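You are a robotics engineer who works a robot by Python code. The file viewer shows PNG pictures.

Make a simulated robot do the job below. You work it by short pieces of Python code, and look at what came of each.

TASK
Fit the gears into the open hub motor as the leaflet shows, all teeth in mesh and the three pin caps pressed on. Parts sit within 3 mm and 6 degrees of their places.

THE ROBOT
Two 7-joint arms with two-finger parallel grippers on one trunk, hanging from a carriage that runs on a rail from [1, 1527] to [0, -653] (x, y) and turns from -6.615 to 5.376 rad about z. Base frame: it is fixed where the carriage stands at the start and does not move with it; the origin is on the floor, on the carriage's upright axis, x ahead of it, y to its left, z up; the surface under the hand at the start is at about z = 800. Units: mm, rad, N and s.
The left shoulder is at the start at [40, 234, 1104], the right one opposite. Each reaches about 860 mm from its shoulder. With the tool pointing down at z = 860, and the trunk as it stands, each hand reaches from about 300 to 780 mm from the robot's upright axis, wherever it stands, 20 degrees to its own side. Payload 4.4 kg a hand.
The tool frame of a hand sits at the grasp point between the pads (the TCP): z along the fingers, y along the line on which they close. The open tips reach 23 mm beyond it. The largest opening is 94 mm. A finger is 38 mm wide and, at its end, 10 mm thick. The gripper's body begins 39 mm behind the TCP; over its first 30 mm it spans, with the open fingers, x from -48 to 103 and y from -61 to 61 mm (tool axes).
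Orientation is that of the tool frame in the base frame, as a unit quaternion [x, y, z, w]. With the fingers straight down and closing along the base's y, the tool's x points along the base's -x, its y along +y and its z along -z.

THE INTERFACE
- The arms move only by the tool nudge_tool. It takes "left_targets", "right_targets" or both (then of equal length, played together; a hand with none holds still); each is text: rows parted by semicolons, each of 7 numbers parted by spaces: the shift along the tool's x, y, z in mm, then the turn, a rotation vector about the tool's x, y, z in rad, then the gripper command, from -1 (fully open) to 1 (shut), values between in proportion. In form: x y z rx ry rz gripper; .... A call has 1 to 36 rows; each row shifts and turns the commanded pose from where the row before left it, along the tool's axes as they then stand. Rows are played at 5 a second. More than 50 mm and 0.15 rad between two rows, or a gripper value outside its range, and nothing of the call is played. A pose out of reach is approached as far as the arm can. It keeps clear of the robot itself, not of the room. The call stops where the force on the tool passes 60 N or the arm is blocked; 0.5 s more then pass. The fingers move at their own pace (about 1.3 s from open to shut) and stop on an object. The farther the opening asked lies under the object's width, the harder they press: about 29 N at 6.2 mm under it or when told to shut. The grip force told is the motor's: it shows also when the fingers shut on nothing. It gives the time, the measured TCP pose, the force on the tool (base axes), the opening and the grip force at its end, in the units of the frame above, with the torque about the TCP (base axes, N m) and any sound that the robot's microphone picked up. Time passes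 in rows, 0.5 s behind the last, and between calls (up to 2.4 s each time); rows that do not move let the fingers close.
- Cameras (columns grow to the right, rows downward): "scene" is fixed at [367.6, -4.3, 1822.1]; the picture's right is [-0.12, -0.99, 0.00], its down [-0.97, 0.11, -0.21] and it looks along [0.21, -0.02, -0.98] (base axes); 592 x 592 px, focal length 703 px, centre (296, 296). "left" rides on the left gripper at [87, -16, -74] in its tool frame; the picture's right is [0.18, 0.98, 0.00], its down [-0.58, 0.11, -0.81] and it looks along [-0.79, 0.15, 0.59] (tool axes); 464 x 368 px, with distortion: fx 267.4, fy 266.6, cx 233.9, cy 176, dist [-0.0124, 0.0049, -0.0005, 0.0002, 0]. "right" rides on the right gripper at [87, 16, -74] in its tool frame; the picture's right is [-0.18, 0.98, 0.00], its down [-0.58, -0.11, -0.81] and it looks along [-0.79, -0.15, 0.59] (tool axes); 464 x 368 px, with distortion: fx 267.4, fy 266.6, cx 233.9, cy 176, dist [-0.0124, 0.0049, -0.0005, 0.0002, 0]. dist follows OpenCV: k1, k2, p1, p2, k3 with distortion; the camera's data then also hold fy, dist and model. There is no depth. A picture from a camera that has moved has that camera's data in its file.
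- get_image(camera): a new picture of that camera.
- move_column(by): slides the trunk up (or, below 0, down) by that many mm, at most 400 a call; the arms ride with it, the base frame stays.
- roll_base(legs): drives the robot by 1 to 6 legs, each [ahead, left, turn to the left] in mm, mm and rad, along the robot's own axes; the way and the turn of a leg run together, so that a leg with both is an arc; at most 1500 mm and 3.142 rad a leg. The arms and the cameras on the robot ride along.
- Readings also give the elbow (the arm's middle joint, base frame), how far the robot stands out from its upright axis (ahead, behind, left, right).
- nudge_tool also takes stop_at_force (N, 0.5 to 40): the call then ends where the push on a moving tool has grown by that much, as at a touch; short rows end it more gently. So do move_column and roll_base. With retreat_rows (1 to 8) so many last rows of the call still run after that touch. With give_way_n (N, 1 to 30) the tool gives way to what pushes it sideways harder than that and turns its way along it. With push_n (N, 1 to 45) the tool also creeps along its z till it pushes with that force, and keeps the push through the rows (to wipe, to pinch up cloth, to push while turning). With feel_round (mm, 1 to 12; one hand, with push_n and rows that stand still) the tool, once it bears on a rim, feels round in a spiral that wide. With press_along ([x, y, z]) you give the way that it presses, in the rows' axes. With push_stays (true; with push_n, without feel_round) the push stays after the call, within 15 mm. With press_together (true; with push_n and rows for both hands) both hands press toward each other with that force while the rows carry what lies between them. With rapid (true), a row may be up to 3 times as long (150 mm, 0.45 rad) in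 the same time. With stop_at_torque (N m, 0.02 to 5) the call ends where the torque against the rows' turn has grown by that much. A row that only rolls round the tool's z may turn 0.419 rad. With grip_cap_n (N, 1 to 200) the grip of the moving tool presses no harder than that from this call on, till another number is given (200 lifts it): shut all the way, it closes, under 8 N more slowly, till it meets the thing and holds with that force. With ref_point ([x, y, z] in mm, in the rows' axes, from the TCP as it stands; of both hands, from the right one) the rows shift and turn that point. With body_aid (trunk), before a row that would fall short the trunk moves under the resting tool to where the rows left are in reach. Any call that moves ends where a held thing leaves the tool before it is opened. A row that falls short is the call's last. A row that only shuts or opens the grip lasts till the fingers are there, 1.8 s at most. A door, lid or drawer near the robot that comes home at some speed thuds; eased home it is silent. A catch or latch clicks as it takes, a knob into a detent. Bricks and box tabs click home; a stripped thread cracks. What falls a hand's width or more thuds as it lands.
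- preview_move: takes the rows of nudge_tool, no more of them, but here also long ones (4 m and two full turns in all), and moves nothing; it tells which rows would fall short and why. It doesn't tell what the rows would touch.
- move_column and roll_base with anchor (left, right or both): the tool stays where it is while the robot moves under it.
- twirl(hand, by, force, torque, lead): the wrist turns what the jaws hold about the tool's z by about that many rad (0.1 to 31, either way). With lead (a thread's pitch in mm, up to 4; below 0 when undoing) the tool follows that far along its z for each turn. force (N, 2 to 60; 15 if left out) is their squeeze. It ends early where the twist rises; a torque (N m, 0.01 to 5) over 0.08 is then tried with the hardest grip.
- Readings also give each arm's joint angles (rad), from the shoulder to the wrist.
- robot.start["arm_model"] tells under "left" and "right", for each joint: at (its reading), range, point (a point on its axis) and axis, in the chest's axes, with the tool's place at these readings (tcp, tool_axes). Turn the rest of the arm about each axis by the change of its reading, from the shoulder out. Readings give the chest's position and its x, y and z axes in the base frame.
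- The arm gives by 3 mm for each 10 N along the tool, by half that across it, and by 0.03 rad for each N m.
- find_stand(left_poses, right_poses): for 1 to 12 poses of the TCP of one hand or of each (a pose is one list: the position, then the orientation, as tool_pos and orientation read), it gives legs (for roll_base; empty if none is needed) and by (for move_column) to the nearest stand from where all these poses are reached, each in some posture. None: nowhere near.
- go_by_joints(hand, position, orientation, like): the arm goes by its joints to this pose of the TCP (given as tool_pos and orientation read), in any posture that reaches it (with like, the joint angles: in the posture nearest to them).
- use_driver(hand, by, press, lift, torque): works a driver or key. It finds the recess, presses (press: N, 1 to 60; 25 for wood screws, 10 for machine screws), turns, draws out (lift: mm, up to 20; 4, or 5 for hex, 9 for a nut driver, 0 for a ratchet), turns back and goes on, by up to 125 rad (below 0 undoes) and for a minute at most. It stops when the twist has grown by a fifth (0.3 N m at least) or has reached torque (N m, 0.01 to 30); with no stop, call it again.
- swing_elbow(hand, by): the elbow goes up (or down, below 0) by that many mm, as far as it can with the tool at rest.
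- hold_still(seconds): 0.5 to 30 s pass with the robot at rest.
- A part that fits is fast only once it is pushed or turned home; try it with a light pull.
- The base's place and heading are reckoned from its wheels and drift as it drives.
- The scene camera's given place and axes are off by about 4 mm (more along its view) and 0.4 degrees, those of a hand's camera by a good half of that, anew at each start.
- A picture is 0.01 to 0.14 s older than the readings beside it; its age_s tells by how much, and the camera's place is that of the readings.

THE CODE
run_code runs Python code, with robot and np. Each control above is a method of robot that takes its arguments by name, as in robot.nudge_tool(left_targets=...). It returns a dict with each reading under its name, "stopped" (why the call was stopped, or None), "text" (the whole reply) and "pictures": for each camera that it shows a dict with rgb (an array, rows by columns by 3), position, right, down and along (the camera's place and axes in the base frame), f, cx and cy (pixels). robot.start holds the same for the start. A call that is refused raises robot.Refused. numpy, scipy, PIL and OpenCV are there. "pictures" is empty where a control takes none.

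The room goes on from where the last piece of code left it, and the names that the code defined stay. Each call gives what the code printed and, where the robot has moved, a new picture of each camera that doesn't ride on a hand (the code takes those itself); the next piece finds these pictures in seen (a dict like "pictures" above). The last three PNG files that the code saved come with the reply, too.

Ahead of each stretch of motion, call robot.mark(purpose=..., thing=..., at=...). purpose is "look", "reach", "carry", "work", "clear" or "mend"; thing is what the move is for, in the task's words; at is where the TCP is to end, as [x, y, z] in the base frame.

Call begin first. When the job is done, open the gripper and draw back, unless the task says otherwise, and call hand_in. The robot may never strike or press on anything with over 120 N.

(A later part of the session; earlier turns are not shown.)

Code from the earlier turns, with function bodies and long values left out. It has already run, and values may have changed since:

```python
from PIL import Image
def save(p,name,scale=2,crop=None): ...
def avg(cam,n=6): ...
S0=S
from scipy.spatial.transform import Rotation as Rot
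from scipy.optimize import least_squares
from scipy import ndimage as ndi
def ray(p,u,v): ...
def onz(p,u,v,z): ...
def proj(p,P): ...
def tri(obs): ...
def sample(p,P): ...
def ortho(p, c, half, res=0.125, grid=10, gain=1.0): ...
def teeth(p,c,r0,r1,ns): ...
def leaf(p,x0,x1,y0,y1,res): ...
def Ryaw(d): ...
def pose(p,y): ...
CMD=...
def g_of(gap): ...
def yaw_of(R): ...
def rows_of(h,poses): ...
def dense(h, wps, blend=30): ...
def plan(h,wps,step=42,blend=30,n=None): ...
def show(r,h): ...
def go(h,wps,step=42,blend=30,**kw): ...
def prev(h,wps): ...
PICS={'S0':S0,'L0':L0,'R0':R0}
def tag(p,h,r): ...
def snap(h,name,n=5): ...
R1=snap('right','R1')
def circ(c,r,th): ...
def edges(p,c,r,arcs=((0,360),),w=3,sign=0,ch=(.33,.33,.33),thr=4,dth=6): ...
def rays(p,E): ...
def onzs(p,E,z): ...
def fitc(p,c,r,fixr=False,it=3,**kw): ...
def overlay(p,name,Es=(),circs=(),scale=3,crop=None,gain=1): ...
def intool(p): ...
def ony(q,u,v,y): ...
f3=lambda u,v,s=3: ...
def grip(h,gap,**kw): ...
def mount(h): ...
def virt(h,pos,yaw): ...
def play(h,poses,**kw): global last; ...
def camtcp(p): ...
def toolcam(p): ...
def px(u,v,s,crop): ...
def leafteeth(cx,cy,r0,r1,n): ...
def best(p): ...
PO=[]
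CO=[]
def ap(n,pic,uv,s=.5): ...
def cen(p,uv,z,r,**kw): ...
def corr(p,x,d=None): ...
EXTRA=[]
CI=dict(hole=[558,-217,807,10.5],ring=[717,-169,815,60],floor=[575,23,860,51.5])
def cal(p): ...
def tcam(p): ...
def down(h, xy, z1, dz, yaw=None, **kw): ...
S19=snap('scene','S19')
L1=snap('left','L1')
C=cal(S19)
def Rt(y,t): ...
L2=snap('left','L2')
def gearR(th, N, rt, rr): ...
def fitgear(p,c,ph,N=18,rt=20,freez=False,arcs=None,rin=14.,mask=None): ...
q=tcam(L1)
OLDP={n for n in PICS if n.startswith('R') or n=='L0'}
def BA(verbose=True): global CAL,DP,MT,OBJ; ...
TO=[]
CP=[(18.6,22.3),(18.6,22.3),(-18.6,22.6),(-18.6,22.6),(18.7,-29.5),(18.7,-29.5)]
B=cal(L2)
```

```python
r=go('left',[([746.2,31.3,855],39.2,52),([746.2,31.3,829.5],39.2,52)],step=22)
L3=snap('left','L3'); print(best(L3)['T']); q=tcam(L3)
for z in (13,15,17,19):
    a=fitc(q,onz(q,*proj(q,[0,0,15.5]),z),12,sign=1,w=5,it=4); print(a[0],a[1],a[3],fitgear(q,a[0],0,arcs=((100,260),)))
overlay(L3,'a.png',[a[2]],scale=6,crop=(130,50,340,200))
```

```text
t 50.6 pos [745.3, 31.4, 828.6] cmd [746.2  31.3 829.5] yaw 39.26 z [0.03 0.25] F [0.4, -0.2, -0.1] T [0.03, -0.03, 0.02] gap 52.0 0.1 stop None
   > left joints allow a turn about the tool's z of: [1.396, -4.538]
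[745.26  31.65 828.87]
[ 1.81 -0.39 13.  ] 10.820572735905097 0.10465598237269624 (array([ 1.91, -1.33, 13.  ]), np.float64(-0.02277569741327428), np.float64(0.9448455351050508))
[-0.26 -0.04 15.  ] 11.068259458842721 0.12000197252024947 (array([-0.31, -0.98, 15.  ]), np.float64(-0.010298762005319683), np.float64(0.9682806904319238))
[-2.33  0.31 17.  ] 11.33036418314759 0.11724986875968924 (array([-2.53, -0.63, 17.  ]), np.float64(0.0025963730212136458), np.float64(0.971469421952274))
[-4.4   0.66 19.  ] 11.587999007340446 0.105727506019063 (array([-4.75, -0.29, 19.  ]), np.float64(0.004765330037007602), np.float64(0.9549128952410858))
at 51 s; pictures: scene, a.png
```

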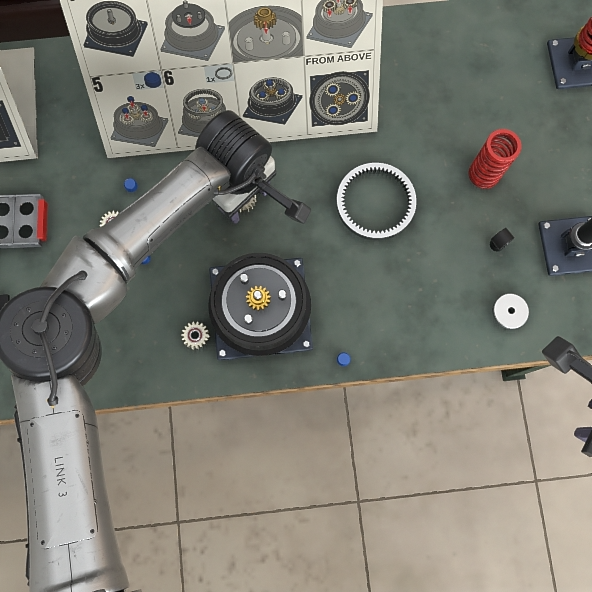

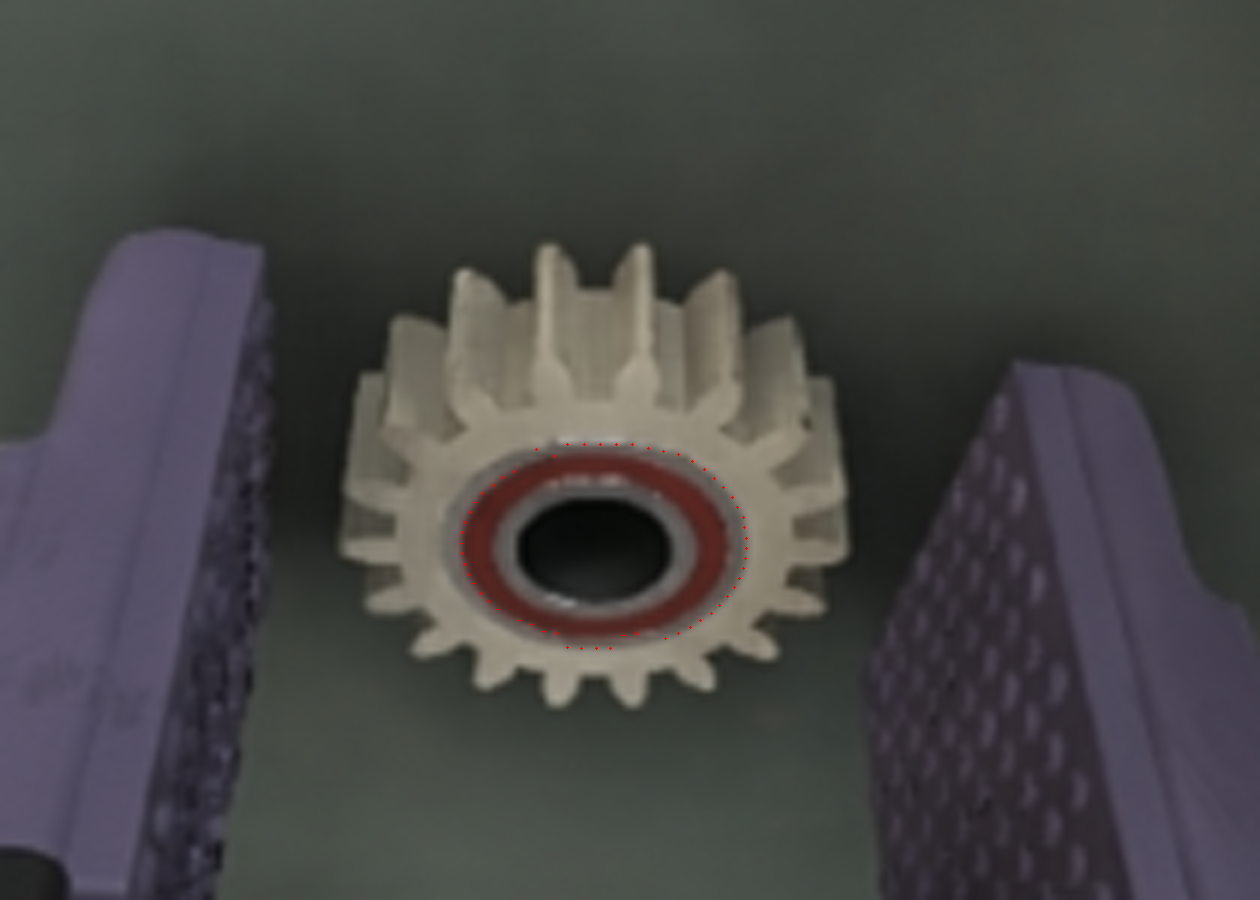

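```python
for uv in((640,352),(640,244)):
    d=ray(q,*px(*uv,6,(130,50))); print(q['position']+d*(-.8+19.9-q['position'][0])/d[0])
ap('p1','L3',proj(q,[-.31,-.98,15]),.3)
P=np.array([746.2,31.3,830.6])
r=play('left',[(P,Ryaw(39.2),g_of(48)),(P,Ryaw(39.2),1)])
L4=snap('left','L4'); q=tcam(L4); print(best(L4)['T'],fitgear(q,[-.5,0,16.5],0,arcs=((115,245),)))
if 37<r['left_finger_gap']<41:
    robot.mark(purpose='carry',thing='first planet gear',at=[575.5,-11.5,897])
    r=go('left',[([746.2,31.3,930],39.2,None),([575.5,-12,955],80,None),([575.5,-12,938],80,None)],step=34,blend=50)
    L5=snap('left','L5'); q=tcam(L5); print(best(L5)['T'],fitgear(q,[-.5,0,16.5],0,arcs=((115,245),)))
    overlay(cal(L5),'a.png',[],[(OBJ[k],4.5) for k in('q30','q150','q270','shaft')]+[([575.5,-11.5,868],6),([575.4,21.6,868],45.1)],scale=5,crop=(90,0,370,200),gain=1.3)
```

```text
[19.1  -1.06 15.15]
[19.1  -0.97 27.08]
t 51.8 pos [745.6, 29.6, 831.6] cmd [746.2  31.3 830.6] yaw 39.15 z [-0.04  0.11] F [0.4, -0.2, -0.8] T [0.01, 0.01, 0.04] gap 37.8 29.1 stop None
   > left joints allow a turn about the tool's z of: [1.396, -4.538]
[745.68  30.19 831.55] (array([ 0.58, -0.31, 16.5 ]), np.float64(0.24439599763066716), np.float64(0.9457180774663777))
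t 54.8 pos [575.1, -12.3, 937.9] cmd [575.5 -12.  938. ] yaw 80.02 z [-0.15  0.18] F [-0.4, 0.9, -0.3] T [0.01, -0.01, -0.01] gap 37.8 28.8 stop None
   > left joints allow a turn about the tool's z of: [2.618, -3.316]
[574.94 -11.93 937.66] (array([ 0.58, -0.12, 16.5 ]), np.float64(0.7289913293416228), np.float64(0.8657095040196676))
at 55 s; pictures: scene, a.png
```

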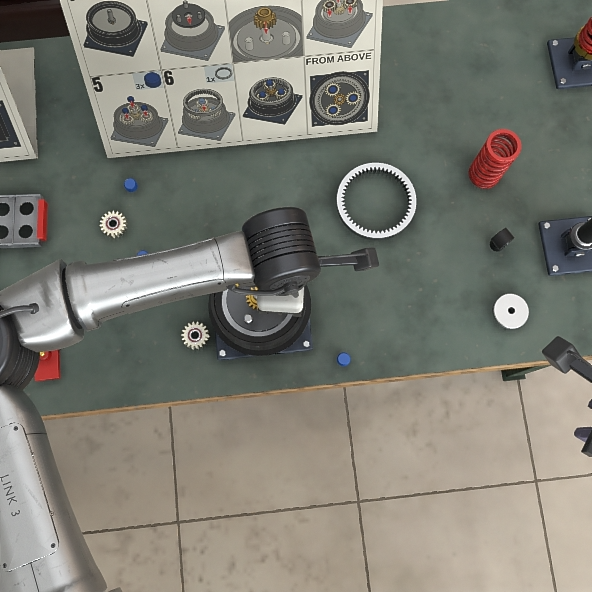

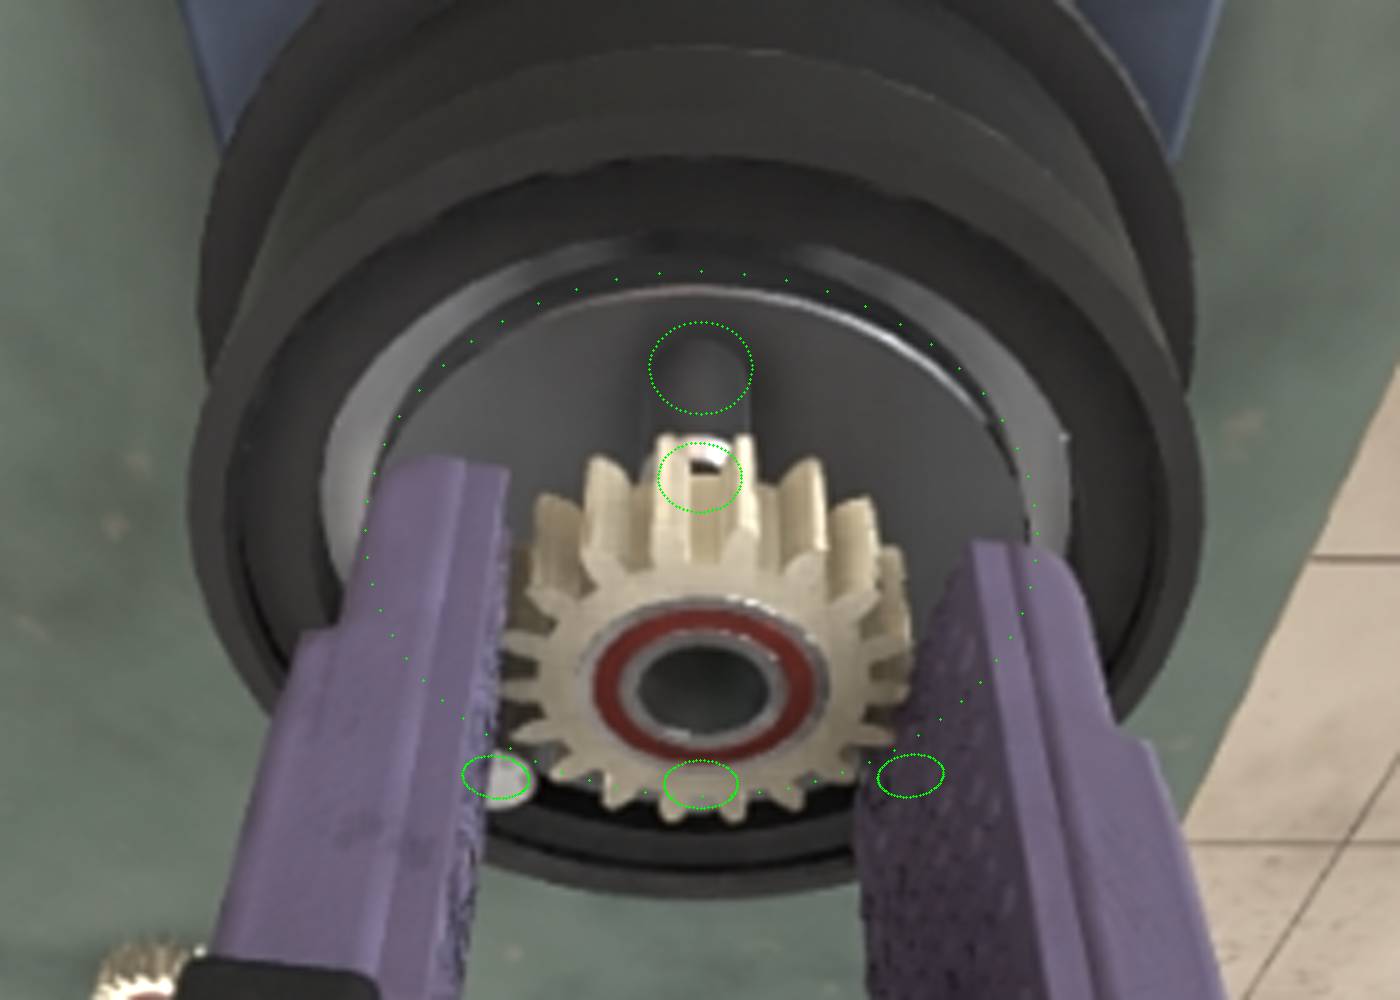

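```python
def azi(p,c): d=p['position']-np.asarray(c)[:3]; return np.degrees(np.arctan2(d[1],d[0]))
def purple(p,E):
    im=p['f32']; m=(im[...,2]-im[...,1]>9)&(im[...,0]-im[...,1]>1); m=ndi.binary_dilation(ndi.binary_opening(m,iterations=1),iterations=4); m[205:]=True
    return m[E[:,1].round().astype(int),E[:,0].round().astype(int)]
def cedges(n,c,r,rel,w=4,tol=.35,**kw):
    p=cal(PICS[n]); a=azi(p,c); c=np.array(c,float)
    for k in range(4):
        E=edges(p,c,r,arcs=[(a+x,a+y) for x,y in rel],w=max(1.5,w*.6**k),dth=4,**kw); E=E[~purple(p,E)]; X=onzs(p,E,c[2])[:,:2]
        o=least_squares(lambda v:np.r_[np.linalg.norm(X-v[:2],axis=1)-v[2],(v-[c[0],c[1],r])*.05],[c[0],c[1],r],loss='cauchy',f_scale=.2); c[:2]=o.x[:2]; r=o.x[2]
    ok=np.abs(o.fun[:-3])<tol; print(n,c,round(r,2),ok.sum(),len(ok)); return E[ok]
M=[575.4,22]
RE={}
for n in('R17','R18','L5'):
    RE[n]=[cedges(n,[*M,871.5],66,((65,295),),sign=1,ch=(0,1,0),thr=6),cedges(n,[*M,867],50.5,((-55,55),),sign=-1,thr=6),cedges(n,[*M,861.5],51,((70,130),(230,290)),sign=-1,thr=6)]
for n,f in(('R17','a.png'),('R18','b.png'),('L5','c.png')): overlay(PICS[n],f,RE[n],scale=4,crop=(70,0,400,200),gain=1.6)
```

```text
R17 [575.47  20.81 871.5 ] 66.65 36 37
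Traceback (most recent call last):
  File "code40", line 15, in <module>
    RE[n]=[cedges(n,[*M,871.5],66,((65,295),),sign=1,ch=(0,1,0),thr=6),cedges(n,[*M,867],50.5,((-55,55),),sign=-1,thr=6),cedges(n,[*M,861.5],51,((70,130),(230,290)),sign=-1,thr=6)]
                                                                       ~~~~~~^^^^^^^^^^^^^^^^^^^^^^^^^^^^^^^^^^^^^^^^^^^
  File "code40", line 9, in cedges
    E=edges(p,c,r,arcs=[(a+x,a+y) for x,y in rel],w=max(1.5,w*.6**k),dth=4,**kw); E=E[~purple(p,E)]; X=onzs(p,E,c[2])[:,:2]
                                                                                                       ~~~~^^^^^^^^^^
  File "code8", line 21, in onzs
    d=rays(p,E); return p['position']+d*((z-p['position'][2])/d[:,2])[:,None]
  File "code8", line 17, in rays
    K=np.array([[p['f'],0,p['cx']],[0,p['fy'],p['cy']],[0,0,1]]); xy=cv2.undistortPoints(E[:,None],K,np.array(p['dist'],float))[:,0]
                                                                     ~~~~~~~~~~~~~~~~~~~^^^^^^^^^^^^^^^^^^^^^^^^^^^^^^^^^^^^^^^
cv2.error: OpenCV(4.12.0) /io/opencv/modules/calib3d/src/undistort.dispatch.cpp:347: error: (-215:Assertion failed) CV_IS_MAT(_src) && CV_IS_MAT(_dst) && (_src->rows == 1 || _src->cols == 1) && (_dst->rows == 1 || _dst->cols == 1) && _src->cols + _src->rows - 1 == _dst->rows + _dst->cols - 1 && (CV_MAT_TYPE(_src->type) == CV_32FC2 || CV_MAT_TYPE(_src->type) == CV_64FC2) && (CV_MAT_TYPE(_dst->type) == CV_32FC2 || CV_MAT_TYPE(_dst->type) == CV_64FC2) in function 'cvUndistortPointsInternal'
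at 55 s; pictures: none, as the robot has not moved
```

```python
def ce(*a,**k):
    try: return cedges(*a,**k)
    except Exception as e: return np.zeros((0,2))
def motor_edges(n):
    return [ce(n,[*M,871.5],66.3,((65,295),),sign=1,ch=(0,1,0),thr=6),ce(n,[*M,867],50.8,((-55,55),),sign=-1,thr=6),ce(n,[*M,861.5],51.3,((70,130),(230,290)),sign=-1,thr=6)]
for n in('R17','R18','R9','L5'): RE[n]=motor_edges(n)
for n,f in(('R17','a.png'),('R18','b.png'),('L5','c.png')): overlay(PICS[n],f,RE[n],scale=4,crop=(70,0,400,200),gain=1.6)
```

```text
R17 [575.47  20.81 871.5 ] 66.66 36 37
R17 [575.94  21.38 861.5 ] 51.53 23 25
R18 [574.91  20.83 871.5 ] 66.8 35 37
R18 [577.46  23.84 867.  ] 49.71 8 8
R18 [575.66  21.8  861.5 ] 51.37 23 24
R9 [575.18  21.76 871.5 ] 66.46 21 22
R9 [576.51  22.2  861.5 ] 51.05 7 8
L5 [575.87  24.59 871.5 ] 66.84 34 35
L5 [575.83  25.41 867.  ] 53.07 22 22
L5 [576.02  23.03 861.5 ] 51.39 9 9
at 55 s; pictures: a.png, b.png, c.png
```

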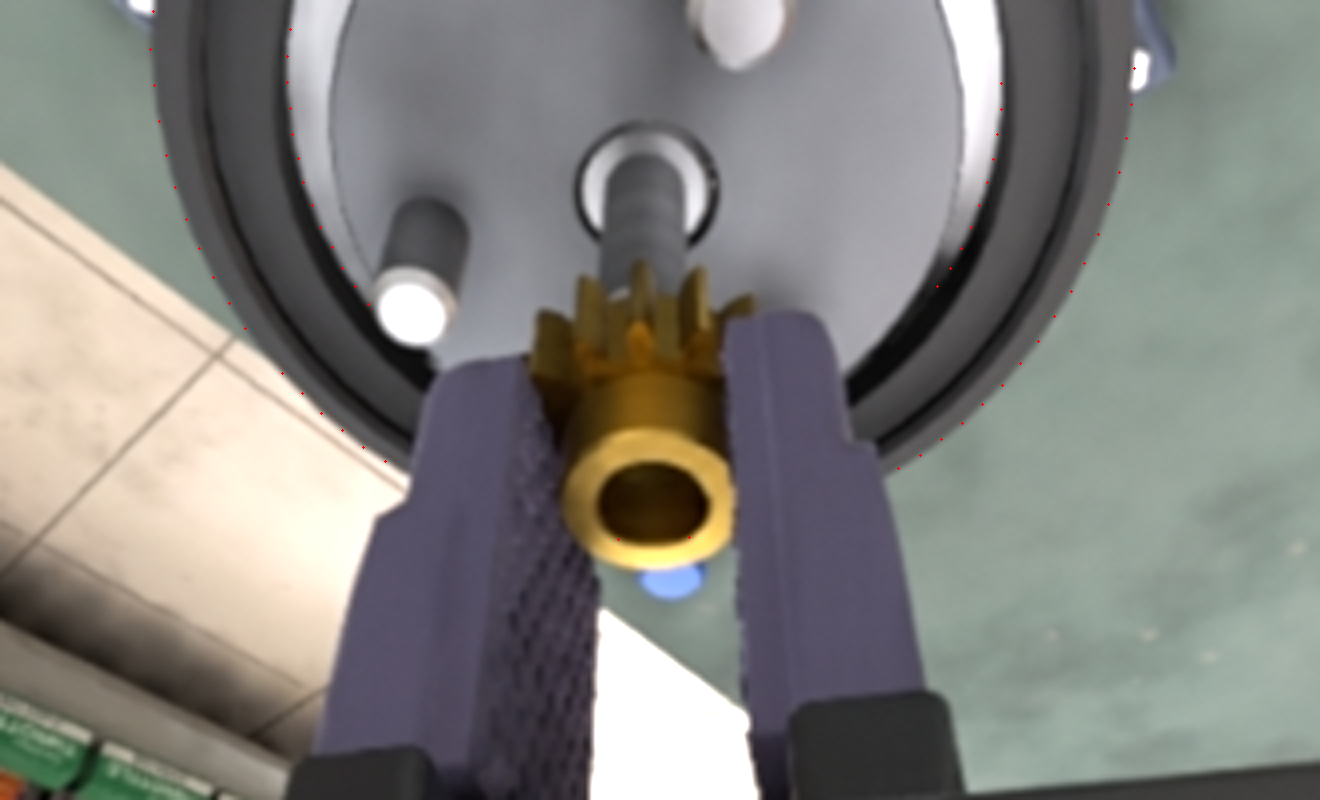

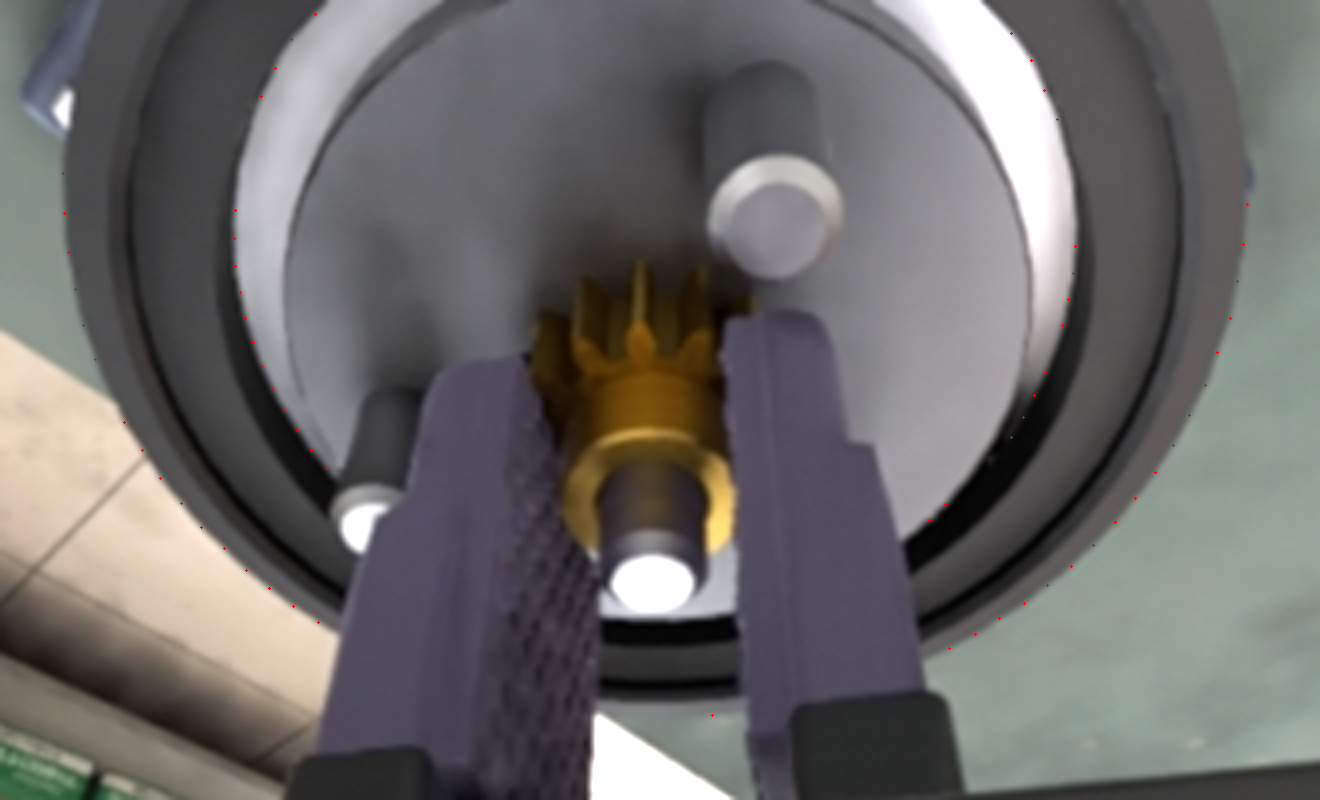

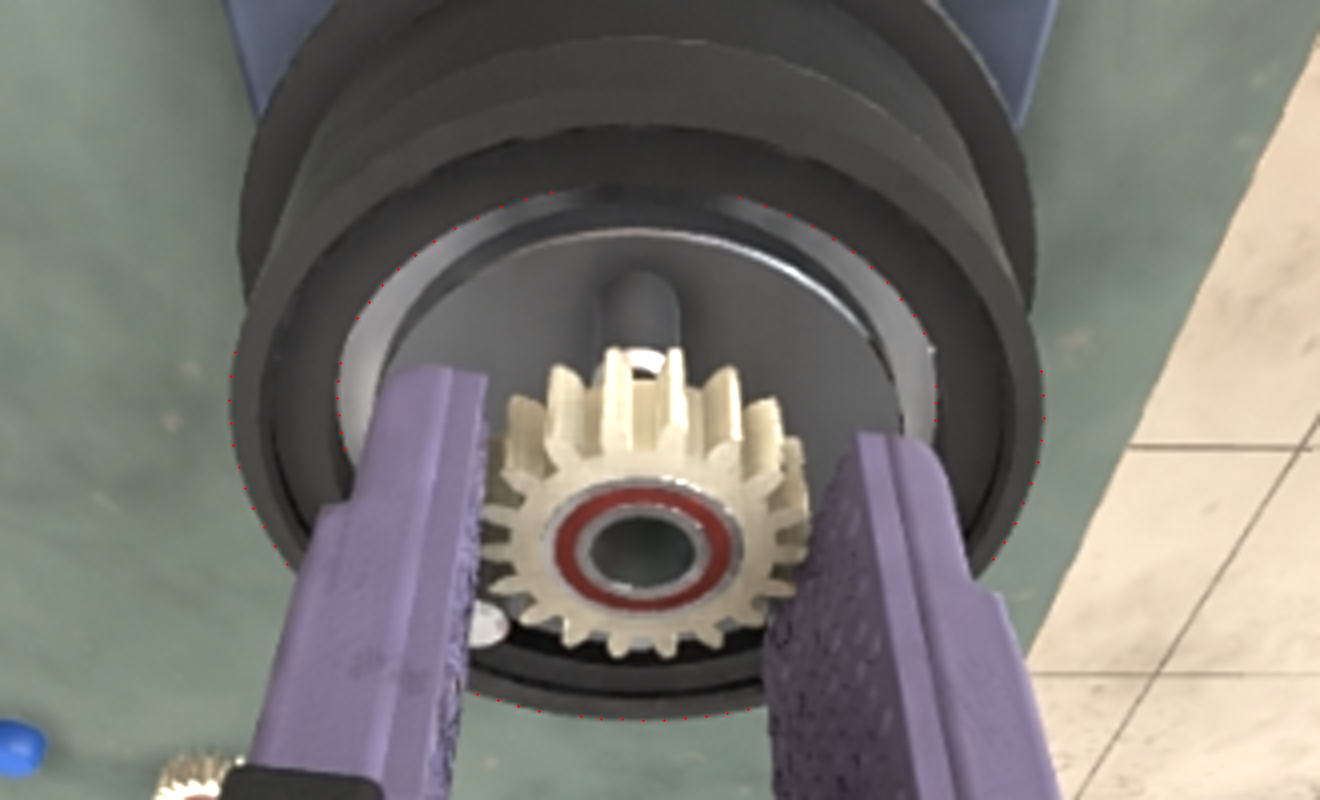

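```python
CI.update(rim=[575.4,22,872,66.3],ledge=[575.4,22,867,51.3])
def add_motor(n):
    for k,E in zip(('rim','ledge','floor'),RE[n]):
        if len(E): CO.append((k,n,E))
for n in RE: add_motor(n)
CO.append(('ledge','S0',fitc(cal(S0),[*M,867],51.3,sign=-1,arcs=((110,260),))[2]))
ap('q150','R17',px(363,394,5,(100,0)));ap('q30','R18',px(819,287,5,(100,0)));ap('shaft','R18',px(666,729,5,(100,0)));ap('q30','L5',px(503,781,5,(90,0)),.7)
ap('c3','L5',px(19,756,4,(70,0)),1) if False else None
for k in('rim','ledge','floor'):
    for i in(0,1): EXTRA.append(lambda cal,ob,C,k=k,i=i:(ob[k][i]-ob['shaft'][i])/.1)
EXTRA.append(lambda cal,ob,C:(ob['ledge'][3]-ob['floor'][3])/.15)
# held planet is centred between the pads, its top 12 mm over the bench
uvp=proj(tcam(L4),[.58,-.25,16.5]); ap('p1h','L4',uvp,.3)
EXTRA.append(lambda cal,ob,C:(ob['p1h'][2]-ob['p1'][2])/.1);EXTRA.append(lambda cal,ob,C:C['L4']['RR'].inv().apply(ob['p1h']-C['L4']['T'])[1]/.2)
TO[:]=[t for t in TO if not(t[0]=='L1' and t[1][2]<0)]
BA()
def calp(n): return corr(best(PICS[n]),CAL[PICS[n]['h']],DP[n])
C4=calp('L4');C5=calp('L5'); held=C4['RR'].inv().apply(OBJ['p1h']-C4['T']); print('held',held,DP['L4'],DP['L5'])
print('planet bottom',C5['T']+C5['RR'].apply(held+[0,0,12]),'pin',OBJ['q270'])
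```

```text
outlier shaft R14 [1.88 1.05]
  outlier q150 R14 [-2.24 -0.52]
  outlier p1 L3 [0.05 0.74]
  outlier q30 L5 [-2.09  0.26]
  outlier p1h L4 [ 0.81 -4.08]
  outlier [18.6, -48.05, 22.3] L1 [ 1.01 -2.69]
  outlier [18.6, 48.05, 22.3] L1 [-0.4  -2.94]
  outlier [-18.6, -48.05, 22.6] L1 [ 0.26 -2.75]
cost 93.70694882602535
scene [ 0.35  0.46  2.03 -4.23 -1.09  5.83] [2.8  2.9  2.07 2.74 2.88 2.84]
right [-2.68 -0.45  0.    0.44 -1.42  0.99] [0.31 0.27 0.3  1.16 1.6  2.  ]
left [ 2.41  0.23  2.97 -2.62 -0.72  0.54] [0.69 0.47 0.73 1.91 2.14 2.73]
old [-0.42  0.43  0.09  0.54 -0.2  -0.81] [0.6  0.75 0.71 1.02 0.95 2.94]
bolt [635.67 -38.65 813.98] [0.67 0.73 0.84]
bolt2 [635.75  84.11 813.98] [0.68 0.98 0.85]
c1 [787.01 200.77 812.57] [1.07 1.   1.12]
c2 [671.05 188.72 812.57] [0.82 1.06 1.12]
c3 [486.46 -90.17 812.7 ] [0.92 1.12 1.13]
lfL [835.79 233.36 807.31] [2.48 1.72 3.56]
lfR [ 834.03 -186.76  807.31] [2.49 1.42 3.56]
p1 [746.44  31.77 813.56] [0.63 0.66 1.02]
p1h [746.6   31.05 813.52] [4.17 3.39 1.02]
p2 [727.04 229.41 813.56] [0.91 1.12 1.02]
p3 [544.2  120.82 813.57] [0.77 0.97 1.02]
pinA [ 573.11 -186.    827.78] [0.87 0.78 0.9 ]
pinB [ 581.39 -242.56  827.77] [0.99 0.77 0.9 ]
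pinC [ 528.32 -221.47  827.79] [0.94 0.86 0.9 ]
q150 [546.39  38.02 888.27] [0.59 0.81 0.78]
q270 [575.24 -11.28 888.27] [0.63 0.75 0.78]
q30 [603.58  38.4  888.26] [0.59 0.71 0.78]
shaft [575.1   22.32 902.88] [0.56 0.73 0.77]
sun [688.8  -12.97 822.93] [0.61 0.67 0.87]
floor [575.12  22.3  861.25  51.61] [0.56 0.73 0.86 0.18]
hole [ 560.96 -216.78  807.47   10.51] [0.94 0.79 1.06 0.07]
ledge [575.07  22.33 867.96  51.73] [0.57 0.73 1.13 0.18]
rim [575.13  22.27 872.91  66.06] [0.56 0.73 0.82 0.23]
ring [ 720.51 -169.58  814.94   60.39] [0.78 0.64 0.81 0.11]
held [ 0.09  0.32 19.61] [ 1.21  0.71  1.53  0.04 -0.05 -0.  ] [-0.56 -0.89 -0.33 -0.09  0.15  0.04]
planet bottom [573.93 -12.8  905.73] pin [575.24 -11.28 888.27]
at 55 s; pictures: none, as the robot has not moved
```

```python
BA(False)
for k in('p1','p1h','q270','shaft','rim'): print(k,OBJ[k])
C4=calp('L4');C5=calp('L5'); held=C4['RR'].inv().apply(OBJ['p1h']-C4['T']); print('held',held,DP['L4'],DP['L5'])
print('planet bottom',C5['T']+C5['RR'].apply(held+[0,0,12]),'pin',OBJ['q270'])
overlay(C5,'a.png',[],[(OBJ[k],4.5) for k in('q30','q150','q270','shaft')]+[(OBJ['q270']-[0,0,z],6) for z in (2,20.5)]+[([575.1,21.7,867.5],45.1)],scale=8,crop=(140,30,320,180),gain=1.5)
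```

```text
outlier shaft R14 [1.75 1.12]
  outlier q150 R14 [-2.28 -0.51]
  outlier q30 L5 [-2.07  0.26]
cost 61.92281080889346
scene [ 0.6   0.73  1.49 -4.45 -0.86  5.64] [2.79 2.81 2.02 2.73 2.85 2.59]
right [-2.83 -0.38 -0.    0.87 -0.69  1.09] [0.3  0.27 0.29 1.16 1.53 1.97]
left [ 3.01  0.21  3.66 -3.07 -1.84  0.79] [0.56 0.39 0.57 1.83 1.95 2.56]
old [-0.53  0.49 -0.06  0.56 -0.14 -0.91] [0.56 0.61 0.63 1.02 0.94 2.78]
p1 [746.15  31.47 813.18]
p1h [745.92  30.46 813.18]
q270 [575.1  -11.28 888.15]
shaft [575.02  22.33 902.79]
rim [575.05  22.29 872.84  65.99]
held [-0.37  0.07 18.4 ] [ 0.02  0.02 -0.02  0.   -0.01 -0.  ] [-0.55 -0.28 -0.06 -0.04  0.2   0.05]
planet bottom [574.27 -11.79 907.2 ] pin [575.1  -11.28 888.15]
at 55 s; pictures: a.png
```

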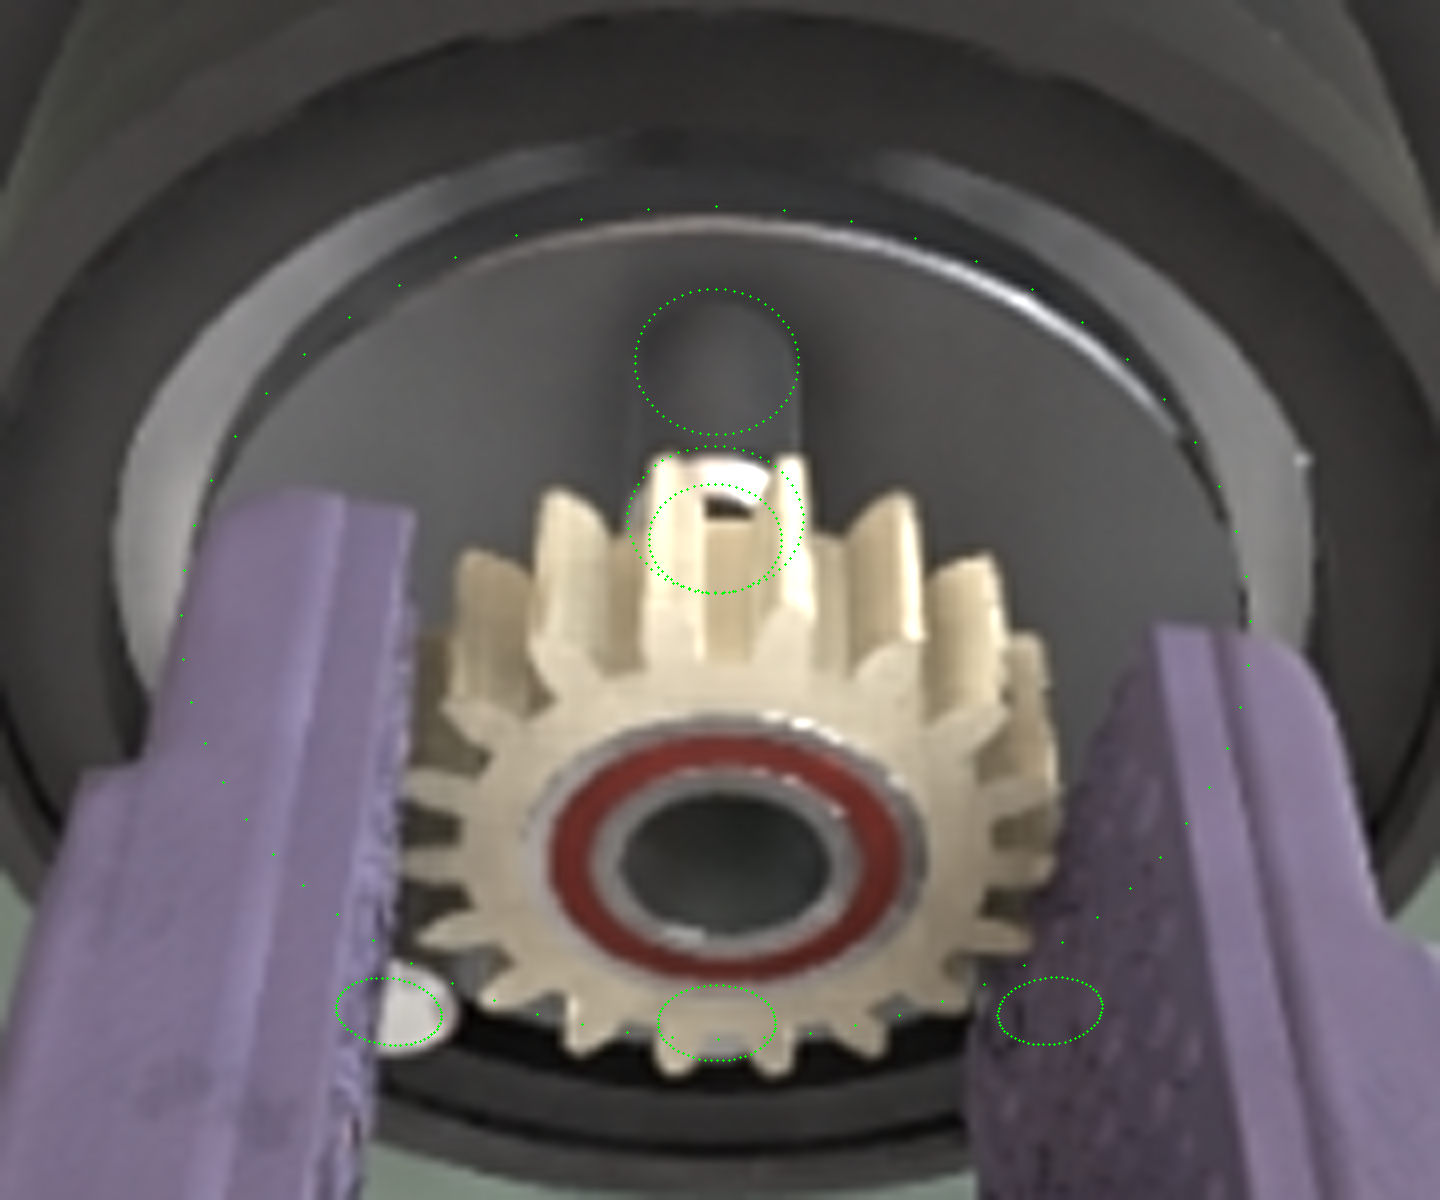

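```python
PO[:]=[o for o in PO if o[:2]!=('q30','L5')]
def down(h,xy,z1,dz,yaw=None,**kw):
    z0=CMD[h]['p'][2]; R=CMD[h]['R'] if yaw is None else (yaw if isinstance(yaw,Rot) else Ryaw(yaw)); zs=[]; z=z0
    while z>z1+1e-6:
        z=max(z1,z-(dz(z) if callable(dz) else dz)); zs.append(z)
    r=play(h,[(np.array([xy[0],xy[1],z]),R,CMD[h]['g']) for z in zs],**kw)
    if r['stopped'] and "row's line" in r['stopped']: CMD[h]['p']=np.array([xy[0],xy[1],r[h+'_tool_pos'][2]]); CMD[h]['R']=R
    return r
r=down('left',(576.4,-11.3),894.5,lambda z:4.5 if z>924 else 1.8,yaw=79.8,stop_at_force=5)
L6=snap('left','L6'); print(best(L6)['T'])
overlay(cal(L6),'a.png',[],[(OBJ[k],4.5) for k in('q30','q150','q270','shaft')],scale=6,crop=(120,40,350,230),gain=1.3)
```

```text
t 57.0 pos [575.5, -11.0, 916.1] cmd [575.95 -11.65 916.1 ] yaw 80.02 z [-0.15  0.18] F [0.2, -0.1, -0.4] T [-0.02, 0.02, 0.01] gap 37.8 28.9 stop stopped in row 9 (left hand): the force on the tool changed by as much as was asked; the commanded pose now lies on the row's line, as far along as the tool got
   > left joints allow a turn about the tool's z of: [2.618, -3.316]
   > stopped in row 9 (left hand): the force on the tool changed by as much as was asked; the commanded pose now lies on the row's line, as far along as the tool got
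[575.6  -11.41 917.05]
at 57 s; pictures: scene, a.png
```

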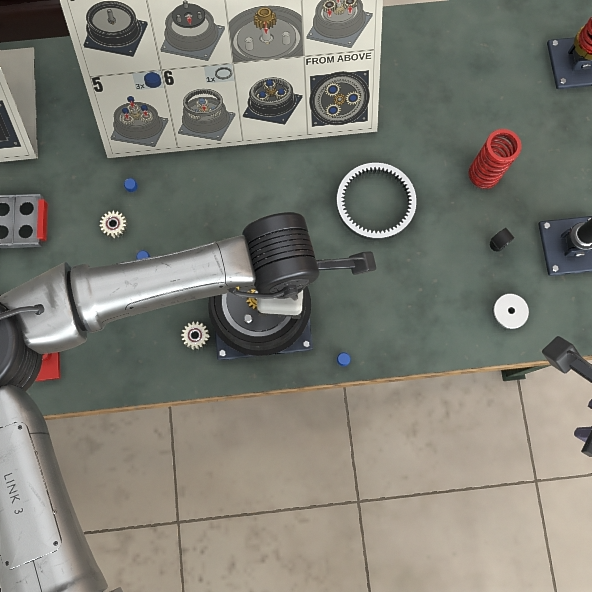

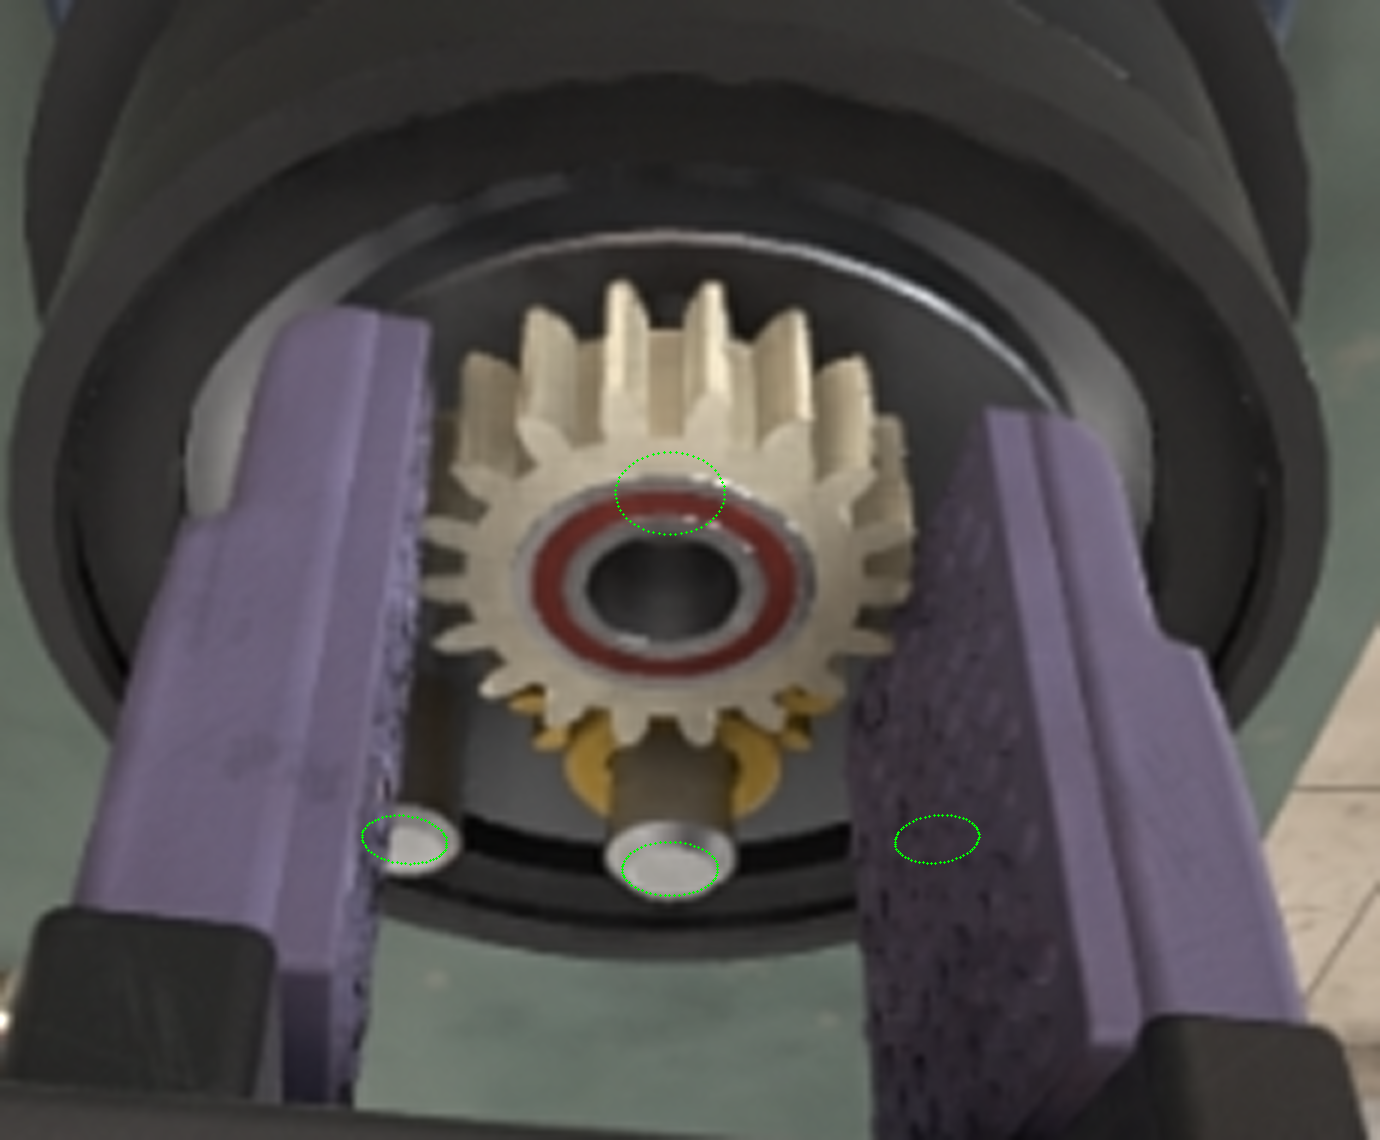

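```python
r=down('left',(575.7,-11.4),894.5,lambda z:.7 if z>913 else 1.4,yaw=79.8,stop_at_force=9)
L7=snap('left','L7'); print(best(L7)['T'])
overlay(cal(L7),'a.png',[],[(OBJ[k],4.5) for k in('q30','q150','q270','shaft')],scale=6,crop=(120,40,350,230),gain=1.3)
```

```text
t 61.5 pos [573.6, -12.3, 899.6] cmd [575.86 -11.38 899.52] yaw 80.02 z [-0.15  0.18] F [-0.2, -0.5, -0.3] T [0.0, 0.07, 0.01] gap 37.8 28.7 stop stopped in row 18 (left hand): the force on the tool changed by as much as was asked; the commanded pose now lies on the row's line, as far along as the tool got
   > left joints allow a turn about the tool's z of: [2.618, -3.316]
   > stopped in row 18 (left hand): the force on the tool changed by as much as was asked; the commanded pose now lies on the row's line, as far along as the tool got
[574.41 -12.13 899.17]
at 61 s; pictures: scene, a.png
```

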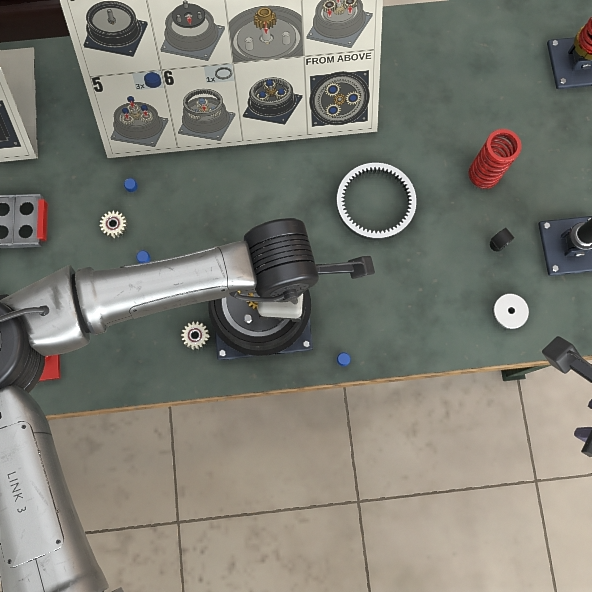

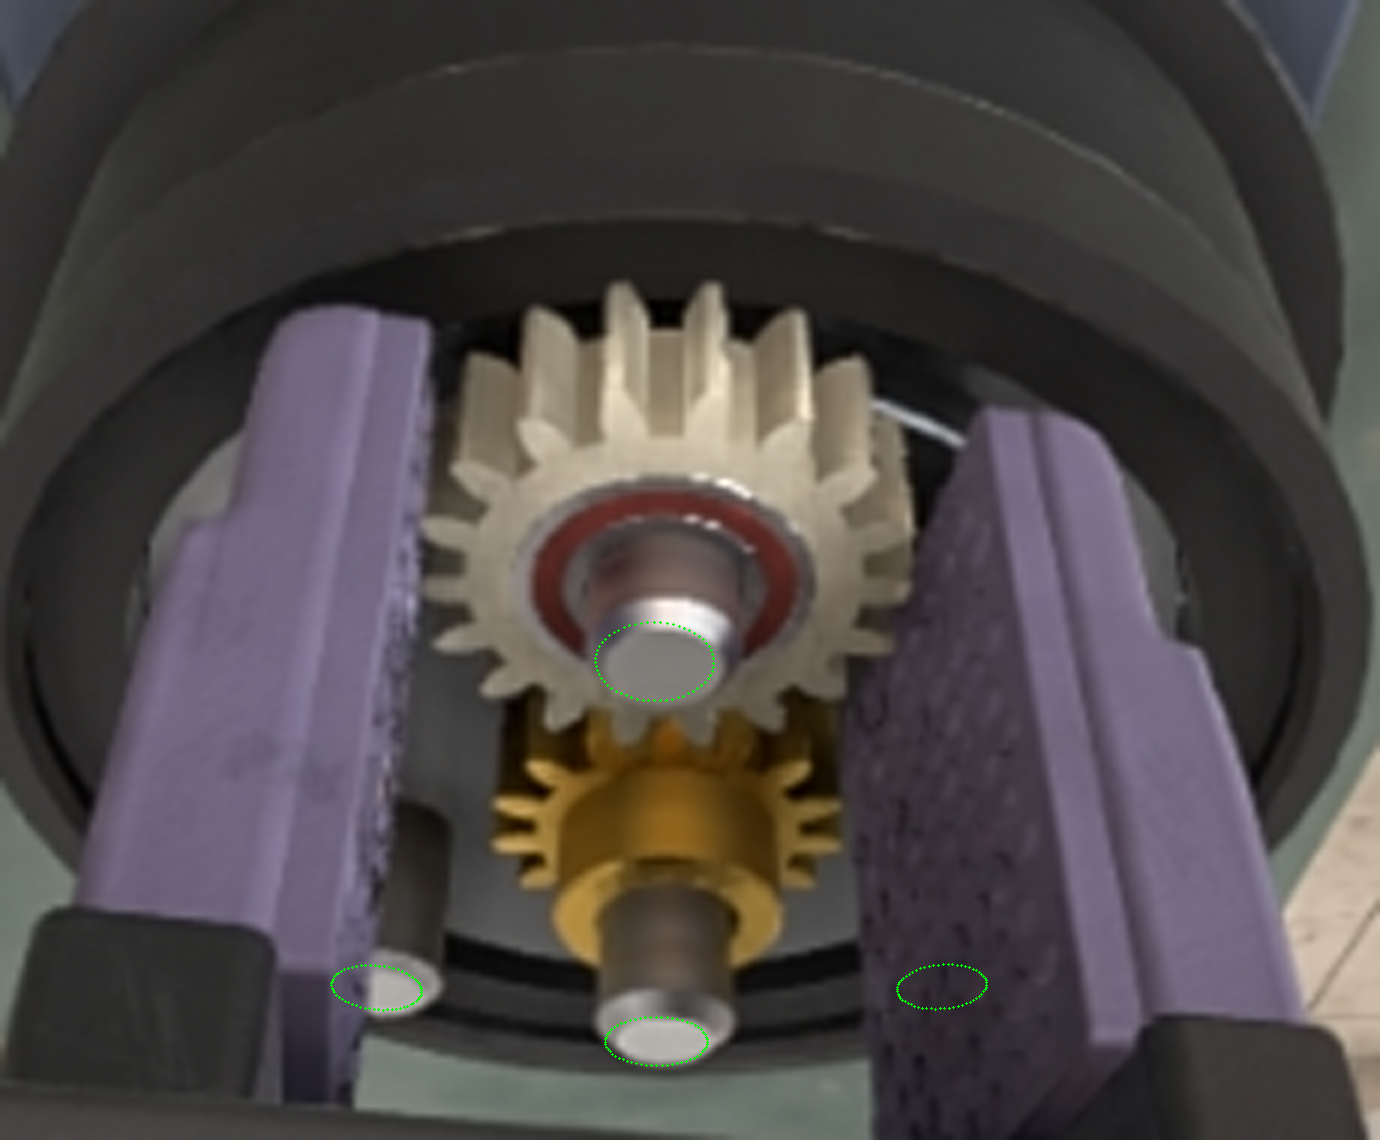

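```python
ap('q270','L7',px(661,663,6,(120,40)));ap('shaft','L7',px(665,1041,6,(120,40)));ap('shaft','L6',px(671,871,6,(120,40)))
robot.mark(purpose='clear',thing='first planet gear',at=[575.7,-11.4,945])
r=grip('left',46)
robot.mark(purpose='reach',thing='second planet gear',at=[727,229.4,830])
r=go('left',[([575.7,-11.4,955],79.8,46),([725,229,925],14.2,52),([725,229,875],14.2,52)],step=42,blend=25)
L8=snap('left','L8'); S20=snap('scene','S20'); B=cal(L8); print(B['T'])
g=fitgear(B,OBJ['p2'],-5.8,arcs=((-70,120),));print(g)
C=cal(S20); print(teeth(C,[575.1,22.3,879.7],14,16.5,[15]),teeth(C,[575.1,-11.3,879.7],17,19.5,[18]))
overlay(B,'a.png',circs=[(g[0],20)],scale=2);Image.fromarray(ortho(C,[575.1,22,880],62,.125)).save('b.png')
```

```text
t 62.2 pos [573.5, -12.3, 899.6] cmd [575.7 -11.4 899.6] yaw 80.02 z [-0.15  0.18] F [0.4, -0.3, 0.4] T [0.02, 0.02, 0.02] gap 46.0 0.1 stop None
   > left_mean force: [-0.3, 0.15, 0.19]
   > right_mean force: [-0.03, 0.0, -0.21]
   > left joints allow a turn about the tool's z of: [2.618, -3.316]
t 65.4 pos [724.5, 228.5, 873.5] cmd [725. 229. 875.] yaw 14.36 z [-0.11 -0.01] F [-0.1, 0.3, 0.2] T [0.02, -0.02, -0.04] gap 51.6 0.1 stop None
   > left joints allow a turn about the tool's z of: [0.698, -5.236]
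[724.54 228.48 873.15]
(array([727.26, 229.34, 813.17]), np.float64(-6.016103339098083), np.float64(0.974730593054114))
[(15, np.float64(38.5), np.float64(5.59))] [(18, np.float64(36.7), np.float64(-0.19))]
at 65 s; pictures: scene, a.png, b.png
```

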